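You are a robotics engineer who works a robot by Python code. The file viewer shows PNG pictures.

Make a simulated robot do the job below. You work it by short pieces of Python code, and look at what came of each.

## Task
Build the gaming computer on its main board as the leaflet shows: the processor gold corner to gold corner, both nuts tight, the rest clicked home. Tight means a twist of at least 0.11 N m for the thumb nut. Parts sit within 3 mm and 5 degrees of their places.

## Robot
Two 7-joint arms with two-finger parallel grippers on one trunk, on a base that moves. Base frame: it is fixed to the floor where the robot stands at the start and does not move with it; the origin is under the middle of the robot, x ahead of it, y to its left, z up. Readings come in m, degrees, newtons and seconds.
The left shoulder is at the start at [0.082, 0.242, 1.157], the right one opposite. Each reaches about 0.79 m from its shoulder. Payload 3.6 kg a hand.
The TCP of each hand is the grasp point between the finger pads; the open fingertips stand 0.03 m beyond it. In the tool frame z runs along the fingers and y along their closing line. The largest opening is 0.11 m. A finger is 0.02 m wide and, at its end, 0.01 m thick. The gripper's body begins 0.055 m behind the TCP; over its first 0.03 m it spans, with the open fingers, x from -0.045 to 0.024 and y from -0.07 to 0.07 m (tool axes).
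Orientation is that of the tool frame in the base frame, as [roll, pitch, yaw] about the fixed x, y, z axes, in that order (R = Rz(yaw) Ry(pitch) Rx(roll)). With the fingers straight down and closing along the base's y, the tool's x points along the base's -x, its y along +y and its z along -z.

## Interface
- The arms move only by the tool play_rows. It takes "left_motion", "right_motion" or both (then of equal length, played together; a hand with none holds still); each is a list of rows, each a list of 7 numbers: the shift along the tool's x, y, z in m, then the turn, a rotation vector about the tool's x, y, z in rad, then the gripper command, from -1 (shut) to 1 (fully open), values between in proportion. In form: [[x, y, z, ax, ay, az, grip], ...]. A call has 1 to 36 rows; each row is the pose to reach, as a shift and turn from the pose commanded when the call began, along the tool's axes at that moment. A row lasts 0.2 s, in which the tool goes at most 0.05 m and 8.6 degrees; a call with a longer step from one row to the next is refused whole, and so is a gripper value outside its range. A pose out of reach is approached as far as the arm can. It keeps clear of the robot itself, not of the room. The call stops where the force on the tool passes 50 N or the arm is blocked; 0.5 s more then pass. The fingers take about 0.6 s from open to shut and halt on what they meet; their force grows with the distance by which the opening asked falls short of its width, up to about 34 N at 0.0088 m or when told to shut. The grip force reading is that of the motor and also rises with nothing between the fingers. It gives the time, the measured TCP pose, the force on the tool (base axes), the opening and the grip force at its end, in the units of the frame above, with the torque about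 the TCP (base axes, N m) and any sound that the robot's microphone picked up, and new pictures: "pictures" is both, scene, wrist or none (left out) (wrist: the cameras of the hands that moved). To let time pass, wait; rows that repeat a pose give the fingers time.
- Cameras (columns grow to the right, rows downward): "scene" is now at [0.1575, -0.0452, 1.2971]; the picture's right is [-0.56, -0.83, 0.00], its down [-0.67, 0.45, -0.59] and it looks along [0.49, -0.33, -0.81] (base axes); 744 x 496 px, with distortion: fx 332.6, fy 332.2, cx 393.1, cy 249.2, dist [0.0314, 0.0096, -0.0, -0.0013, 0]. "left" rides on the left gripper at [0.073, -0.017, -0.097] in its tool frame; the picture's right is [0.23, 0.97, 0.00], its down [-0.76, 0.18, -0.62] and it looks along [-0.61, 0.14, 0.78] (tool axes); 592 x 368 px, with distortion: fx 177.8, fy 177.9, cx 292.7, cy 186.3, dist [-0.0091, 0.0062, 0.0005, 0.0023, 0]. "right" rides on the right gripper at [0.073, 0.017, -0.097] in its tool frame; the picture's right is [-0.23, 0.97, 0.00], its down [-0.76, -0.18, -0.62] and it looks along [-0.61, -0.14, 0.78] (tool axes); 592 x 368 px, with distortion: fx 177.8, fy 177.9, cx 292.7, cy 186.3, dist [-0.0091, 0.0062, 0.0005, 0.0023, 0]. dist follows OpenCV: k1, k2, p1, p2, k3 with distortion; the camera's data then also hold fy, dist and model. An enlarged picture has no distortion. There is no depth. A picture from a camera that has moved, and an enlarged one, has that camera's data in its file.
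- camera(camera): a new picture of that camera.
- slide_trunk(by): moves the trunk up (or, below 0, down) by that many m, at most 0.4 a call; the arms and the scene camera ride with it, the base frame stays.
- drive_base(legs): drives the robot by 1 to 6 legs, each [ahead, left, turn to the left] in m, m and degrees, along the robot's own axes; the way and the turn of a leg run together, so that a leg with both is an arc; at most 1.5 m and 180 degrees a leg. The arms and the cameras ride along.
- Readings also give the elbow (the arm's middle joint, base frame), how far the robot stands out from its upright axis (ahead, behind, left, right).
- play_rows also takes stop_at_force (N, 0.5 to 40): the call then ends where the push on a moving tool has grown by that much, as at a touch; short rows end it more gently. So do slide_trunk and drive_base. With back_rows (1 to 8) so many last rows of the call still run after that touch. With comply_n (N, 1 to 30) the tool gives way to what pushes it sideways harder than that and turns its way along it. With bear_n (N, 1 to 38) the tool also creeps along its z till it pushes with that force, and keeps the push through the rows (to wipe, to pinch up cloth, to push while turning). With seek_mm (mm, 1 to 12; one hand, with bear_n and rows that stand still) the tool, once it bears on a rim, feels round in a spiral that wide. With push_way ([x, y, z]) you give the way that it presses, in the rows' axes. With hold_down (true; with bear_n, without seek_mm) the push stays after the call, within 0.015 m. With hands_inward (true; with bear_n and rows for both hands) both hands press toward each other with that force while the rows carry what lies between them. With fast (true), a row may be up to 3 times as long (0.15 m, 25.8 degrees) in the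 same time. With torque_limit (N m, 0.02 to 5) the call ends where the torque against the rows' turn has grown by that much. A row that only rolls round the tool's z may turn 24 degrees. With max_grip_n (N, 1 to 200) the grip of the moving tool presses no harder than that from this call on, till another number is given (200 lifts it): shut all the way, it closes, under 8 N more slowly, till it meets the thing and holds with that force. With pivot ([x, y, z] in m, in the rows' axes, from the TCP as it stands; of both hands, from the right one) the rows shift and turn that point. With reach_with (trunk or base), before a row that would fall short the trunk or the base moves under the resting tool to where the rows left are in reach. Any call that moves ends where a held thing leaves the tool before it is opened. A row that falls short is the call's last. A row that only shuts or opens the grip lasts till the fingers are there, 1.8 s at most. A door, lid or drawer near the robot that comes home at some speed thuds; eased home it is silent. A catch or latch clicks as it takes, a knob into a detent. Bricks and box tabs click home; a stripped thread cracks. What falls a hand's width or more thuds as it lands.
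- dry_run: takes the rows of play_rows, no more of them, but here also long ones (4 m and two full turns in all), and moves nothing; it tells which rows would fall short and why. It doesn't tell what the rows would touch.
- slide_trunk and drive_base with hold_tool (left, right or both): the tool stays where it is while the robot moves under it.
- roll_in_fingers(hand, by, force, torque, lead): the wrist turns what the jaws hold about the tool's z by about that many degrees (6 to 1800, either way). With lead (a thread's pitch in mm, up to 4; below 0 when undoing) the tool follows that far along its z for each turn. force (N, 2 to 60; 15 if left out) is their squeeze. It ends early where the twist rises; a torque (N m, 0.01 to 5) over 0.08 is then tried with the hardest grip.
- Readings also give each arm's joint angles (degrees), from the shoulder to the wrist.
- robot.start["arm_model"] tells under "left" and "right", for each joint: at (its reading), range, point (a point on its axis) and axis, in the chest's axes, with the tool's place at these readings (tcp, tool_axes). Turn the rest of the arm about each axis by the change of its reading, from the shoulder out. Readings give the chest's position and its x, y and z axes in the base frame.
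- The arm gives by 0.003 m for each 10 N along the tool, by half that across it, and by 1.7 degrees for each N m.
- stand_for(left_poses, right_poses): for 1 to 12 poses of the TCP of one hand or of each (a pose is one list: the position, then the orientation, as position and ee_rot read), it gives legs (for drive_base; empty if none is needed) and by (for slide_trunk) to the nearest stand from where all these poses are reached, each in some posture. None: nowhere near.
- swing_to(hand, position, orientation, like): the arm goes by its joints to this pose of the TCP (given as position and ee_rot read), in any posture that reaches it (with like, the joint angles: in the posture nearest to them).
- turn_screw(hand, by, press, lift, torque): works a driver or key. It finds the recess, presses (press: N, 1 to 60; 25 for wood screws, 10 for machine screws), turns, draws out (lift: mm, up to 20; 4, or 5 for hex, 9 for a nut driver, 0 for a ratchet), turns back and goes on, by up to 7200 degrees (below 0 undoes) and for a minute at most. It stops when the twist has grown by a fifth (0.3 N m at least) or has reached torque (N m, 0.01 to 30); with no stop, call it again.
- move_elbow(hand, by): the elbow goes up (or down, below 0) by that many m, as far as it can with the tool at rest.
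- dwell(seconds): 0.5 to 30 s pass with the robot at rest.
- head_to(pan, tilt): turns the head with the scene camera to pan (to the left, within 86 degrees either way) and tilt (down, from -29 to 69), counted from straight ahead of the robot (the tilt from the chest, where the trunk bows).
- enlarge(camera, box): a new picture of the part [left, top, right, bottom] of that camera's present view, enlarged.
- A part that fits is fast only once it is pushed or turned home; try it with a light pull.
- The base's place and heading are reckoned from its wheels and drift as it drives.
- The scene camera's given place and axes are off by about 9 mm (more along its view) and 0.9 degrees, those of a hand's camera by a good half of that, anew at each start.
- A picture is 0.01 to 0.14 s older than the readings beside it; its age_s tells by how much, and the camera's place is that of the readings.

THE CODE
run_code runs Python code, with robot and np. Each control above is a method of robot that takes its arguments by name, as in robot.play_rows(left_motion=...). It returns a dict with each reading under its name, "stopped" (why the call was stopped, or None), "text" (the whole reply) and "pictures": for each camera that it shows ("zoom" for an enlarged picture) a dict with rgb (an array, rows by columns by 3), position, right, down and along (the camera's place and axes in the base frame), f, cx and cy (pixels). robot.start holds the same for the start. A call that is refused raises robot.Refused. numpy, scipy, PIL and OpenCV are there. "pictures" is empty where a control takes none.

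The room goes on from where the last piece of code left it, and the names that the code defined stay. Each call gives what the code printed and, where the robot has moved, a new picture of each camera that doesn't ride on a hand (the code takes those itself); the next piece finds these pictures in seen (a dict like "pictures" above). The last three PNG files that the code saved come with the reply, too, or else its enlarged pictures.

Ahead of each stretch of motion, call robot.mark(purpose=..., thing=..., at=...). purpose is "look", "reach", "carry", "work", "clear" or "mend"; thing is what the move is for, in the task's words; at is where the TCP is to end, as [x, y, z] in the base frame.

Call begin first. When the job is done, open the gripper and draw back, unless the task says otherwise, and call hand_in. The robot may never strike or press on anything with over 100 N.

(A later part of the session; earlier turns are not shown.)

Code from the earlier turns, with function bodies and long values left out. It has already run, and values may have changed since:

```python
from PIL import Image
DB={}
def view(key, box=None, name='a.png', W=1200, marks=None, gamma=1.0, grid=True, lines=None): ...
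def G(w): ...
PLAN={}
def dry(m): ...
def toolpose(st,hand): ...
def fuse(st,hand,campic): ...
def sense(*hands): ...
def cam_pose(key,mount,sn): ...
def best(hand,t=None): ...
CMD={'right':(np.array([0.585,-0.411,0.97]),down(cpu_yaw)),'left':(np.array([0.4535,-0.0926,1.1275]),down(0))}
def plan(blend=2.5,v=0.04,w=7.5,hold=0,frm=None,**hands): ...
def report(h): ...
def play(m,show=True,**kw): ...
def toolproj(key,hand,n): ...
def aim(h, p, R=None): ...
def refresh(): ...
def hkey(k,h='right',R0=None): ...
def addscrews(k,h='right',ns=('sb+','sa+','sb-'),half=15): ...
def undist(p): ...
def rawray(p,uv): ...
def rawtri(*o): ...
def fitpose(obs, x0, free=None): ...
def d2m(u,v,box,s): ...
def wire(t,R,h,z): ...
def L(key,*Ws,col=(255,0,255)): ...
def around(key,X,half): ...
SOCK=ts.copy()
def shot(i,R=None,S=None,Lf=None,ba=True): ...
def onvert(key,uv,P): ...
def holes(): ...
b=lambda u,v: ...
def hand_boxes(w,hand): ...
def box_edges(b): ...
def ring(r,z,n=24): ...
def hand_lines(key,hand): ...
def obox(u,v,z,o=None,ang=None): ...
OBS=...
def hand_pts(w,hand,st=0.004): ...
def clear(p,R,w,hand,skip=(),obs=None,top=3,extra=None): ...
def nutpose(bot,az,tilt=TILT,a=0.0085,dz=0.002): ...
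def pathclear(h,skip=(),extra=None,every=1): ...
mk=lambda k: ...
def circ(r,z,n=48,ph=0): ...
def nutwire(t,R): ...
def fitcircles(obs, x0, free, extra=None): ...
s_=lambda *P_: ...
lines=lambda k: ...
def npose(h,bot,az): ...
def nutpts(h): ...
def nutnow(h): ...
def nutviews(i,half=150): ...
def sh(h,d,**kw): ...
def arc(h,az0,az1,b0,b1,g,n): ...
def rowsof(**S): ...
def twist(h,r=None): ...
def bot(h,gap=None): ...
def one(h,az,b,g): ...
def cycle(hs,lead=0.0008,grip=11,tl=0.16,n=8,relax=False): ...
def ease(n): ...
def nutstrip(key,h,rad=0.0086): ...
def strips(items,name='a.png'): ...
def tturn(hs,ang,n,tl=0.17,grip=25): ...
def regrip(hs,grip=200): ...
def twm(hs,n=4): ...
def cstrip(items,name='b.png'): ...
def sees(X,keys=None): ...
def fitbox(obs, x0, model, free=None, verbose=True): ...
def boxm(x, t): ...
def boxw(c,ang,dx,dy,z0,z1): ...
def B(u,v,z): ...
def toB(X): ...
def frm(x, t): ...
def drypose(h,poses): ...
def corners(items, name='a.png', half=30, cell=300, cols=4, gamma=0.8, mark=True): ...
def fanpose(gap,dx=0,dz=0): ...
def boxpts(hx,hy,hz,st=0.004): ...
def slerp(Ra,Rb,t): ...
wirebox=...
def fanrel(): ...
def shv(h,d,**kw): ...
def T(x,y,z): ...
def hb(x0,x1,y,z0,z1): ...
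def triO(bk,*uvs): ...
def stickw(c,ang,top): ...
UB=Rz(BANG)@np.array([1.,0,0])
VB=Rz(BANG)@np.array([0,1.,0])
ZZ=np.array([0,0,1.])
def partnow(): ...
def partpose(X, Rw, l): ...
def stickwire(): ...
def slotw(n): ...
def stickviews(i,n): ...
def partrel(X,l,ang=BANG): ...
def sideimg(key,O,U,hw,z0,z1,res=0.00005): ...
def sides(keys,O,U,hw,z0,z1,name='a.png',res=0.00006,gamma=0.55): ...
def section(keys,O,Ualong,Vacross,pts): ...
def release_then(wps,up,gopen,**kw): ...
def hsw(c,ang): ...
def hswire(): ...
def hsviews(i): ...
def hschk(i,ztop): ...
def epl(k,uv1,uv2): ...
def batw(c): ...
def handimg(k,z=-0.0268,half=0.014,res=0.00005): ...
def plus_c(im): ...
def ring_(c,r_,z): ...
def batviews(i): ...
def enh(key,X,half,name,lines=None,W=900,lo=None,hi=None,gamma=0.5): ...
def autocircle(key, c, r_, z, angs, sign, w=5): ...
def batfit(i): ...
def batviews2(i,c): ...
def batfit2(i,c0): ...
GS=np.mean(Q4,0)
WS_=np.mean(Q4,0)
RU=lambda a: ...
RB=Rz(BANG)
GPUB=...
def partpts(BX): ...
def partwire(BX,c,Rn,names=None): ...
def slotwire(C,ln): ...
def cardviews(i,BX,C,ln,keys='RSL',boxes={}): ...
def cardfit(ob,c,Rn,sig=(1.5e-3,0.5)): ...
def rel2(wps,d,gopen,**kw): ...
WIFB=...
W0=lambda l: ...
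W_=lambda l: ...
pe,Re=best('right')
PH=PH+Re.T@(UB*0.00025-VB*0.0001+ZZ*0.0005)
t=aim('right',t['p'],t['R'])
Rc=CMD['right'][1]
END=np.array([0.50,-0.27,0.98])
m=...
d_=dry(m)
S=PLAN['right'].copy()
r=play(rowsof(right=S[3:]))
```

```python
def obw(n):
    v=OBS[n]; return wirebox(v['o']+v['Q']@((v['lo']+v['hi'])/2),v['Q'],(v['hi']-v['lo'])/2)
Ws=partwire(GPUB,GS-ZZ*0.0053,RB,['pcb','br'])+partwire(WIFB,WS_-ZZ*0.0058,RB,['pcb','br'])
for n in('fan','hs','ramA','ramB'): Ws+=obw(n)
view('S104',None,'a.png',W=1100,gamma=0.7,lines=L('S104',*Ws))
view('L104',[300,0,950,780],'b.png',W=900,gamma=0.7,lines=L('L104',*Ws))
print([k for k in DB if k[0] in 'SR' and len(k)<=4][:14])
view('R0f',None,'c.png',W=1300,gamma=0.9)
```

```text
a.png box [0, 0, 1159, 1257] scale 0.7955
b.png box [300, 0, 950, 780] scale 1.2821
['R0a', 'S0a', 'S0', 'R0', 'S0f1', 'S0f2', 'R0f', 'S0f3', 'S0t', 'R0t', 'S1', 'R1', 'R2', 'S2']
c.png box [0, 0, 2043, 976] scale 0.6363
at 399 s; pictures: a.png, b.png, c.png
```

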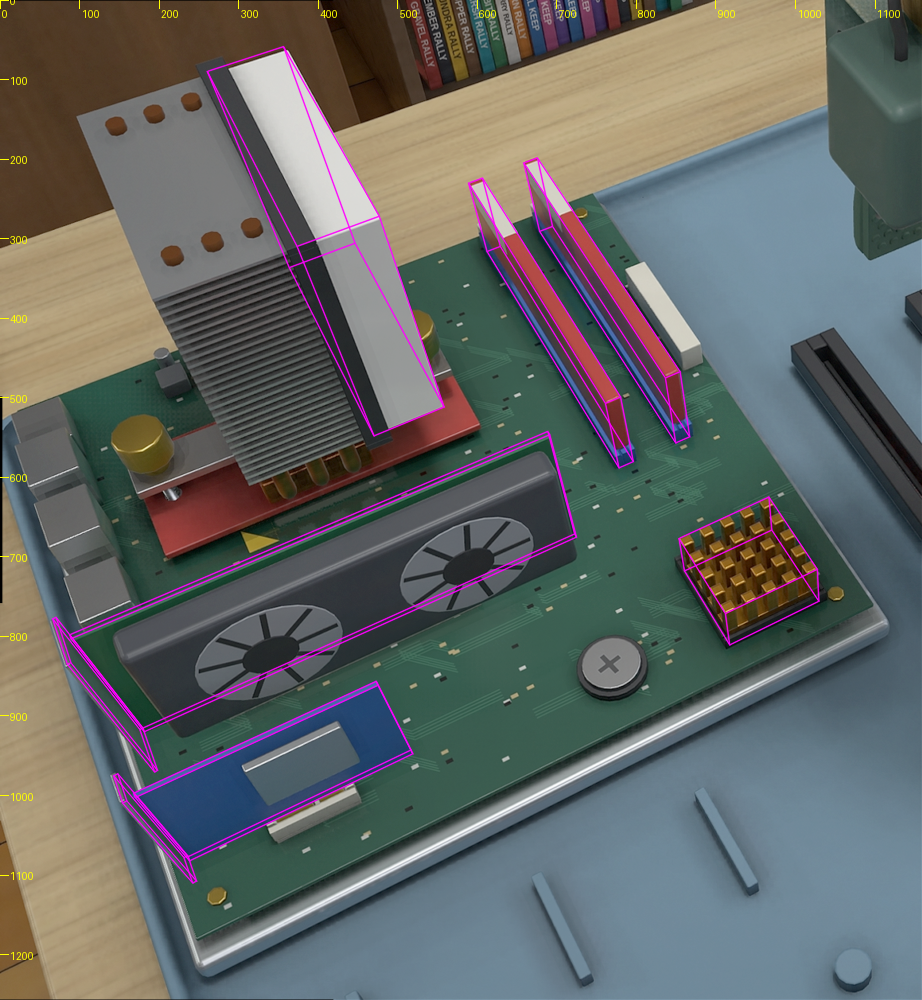

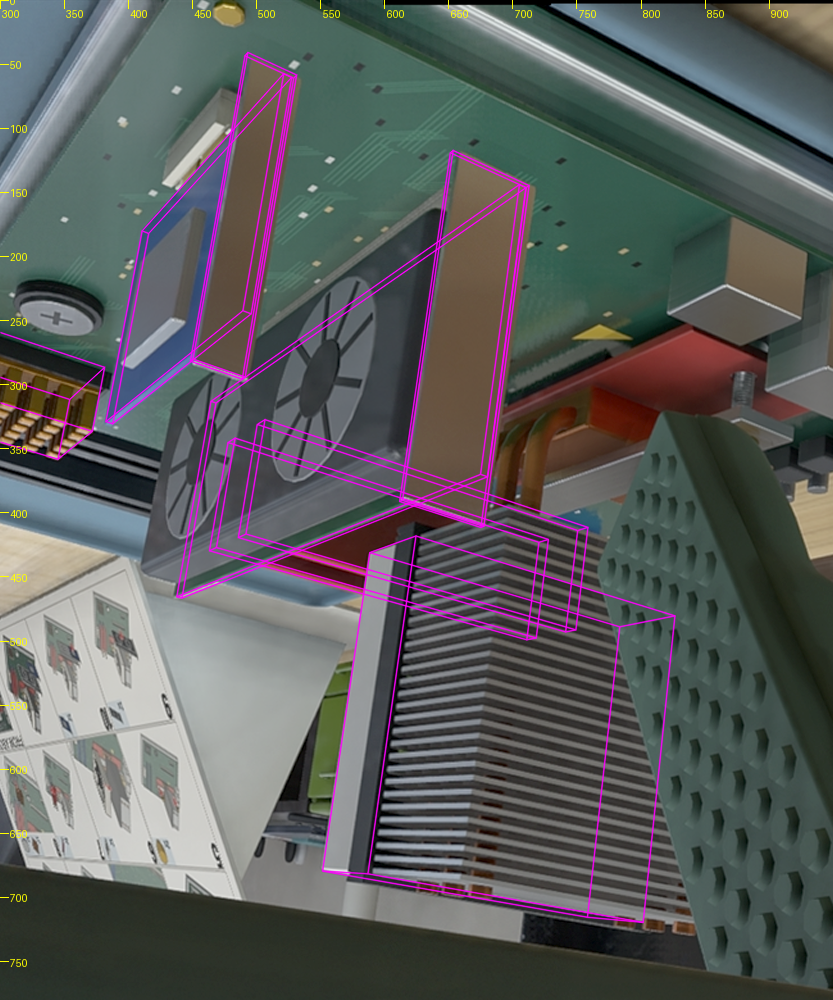

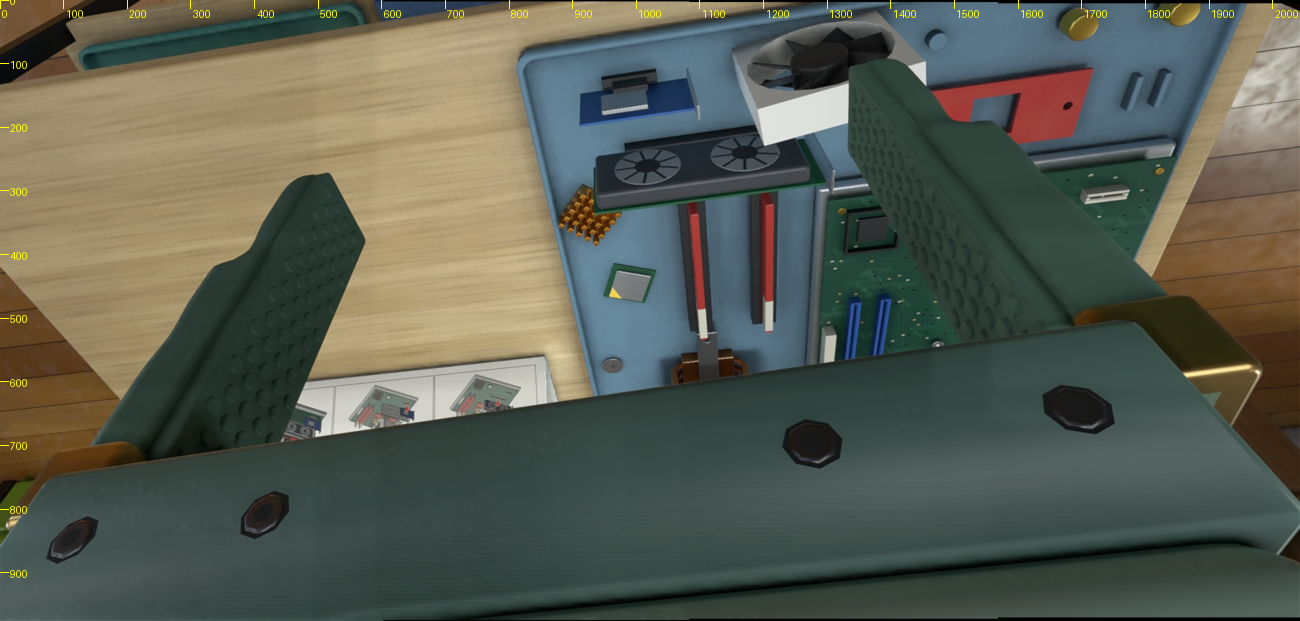

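```python
z=robot.enlarge(camera='scene',box=[490,80,590,165])
im=z['pictures']['zoom']['rgb']; I=Image.fromarray(im); I=I.resize((1200,int(1200*I.height/I.width)),Image.BICUBIC); I.save('a.png')
```

```text
at 399 s; pictures: a.png
```

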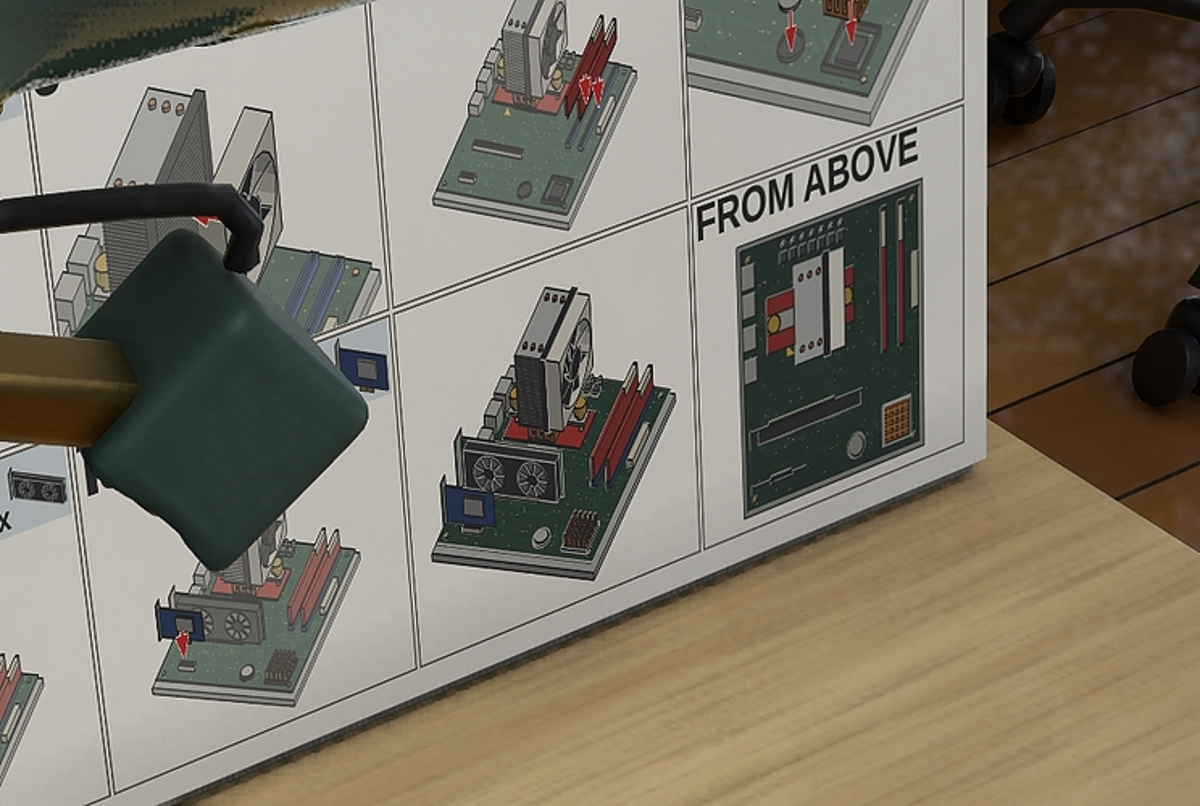

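Request:
hand_in()

```text
Handed in.
```

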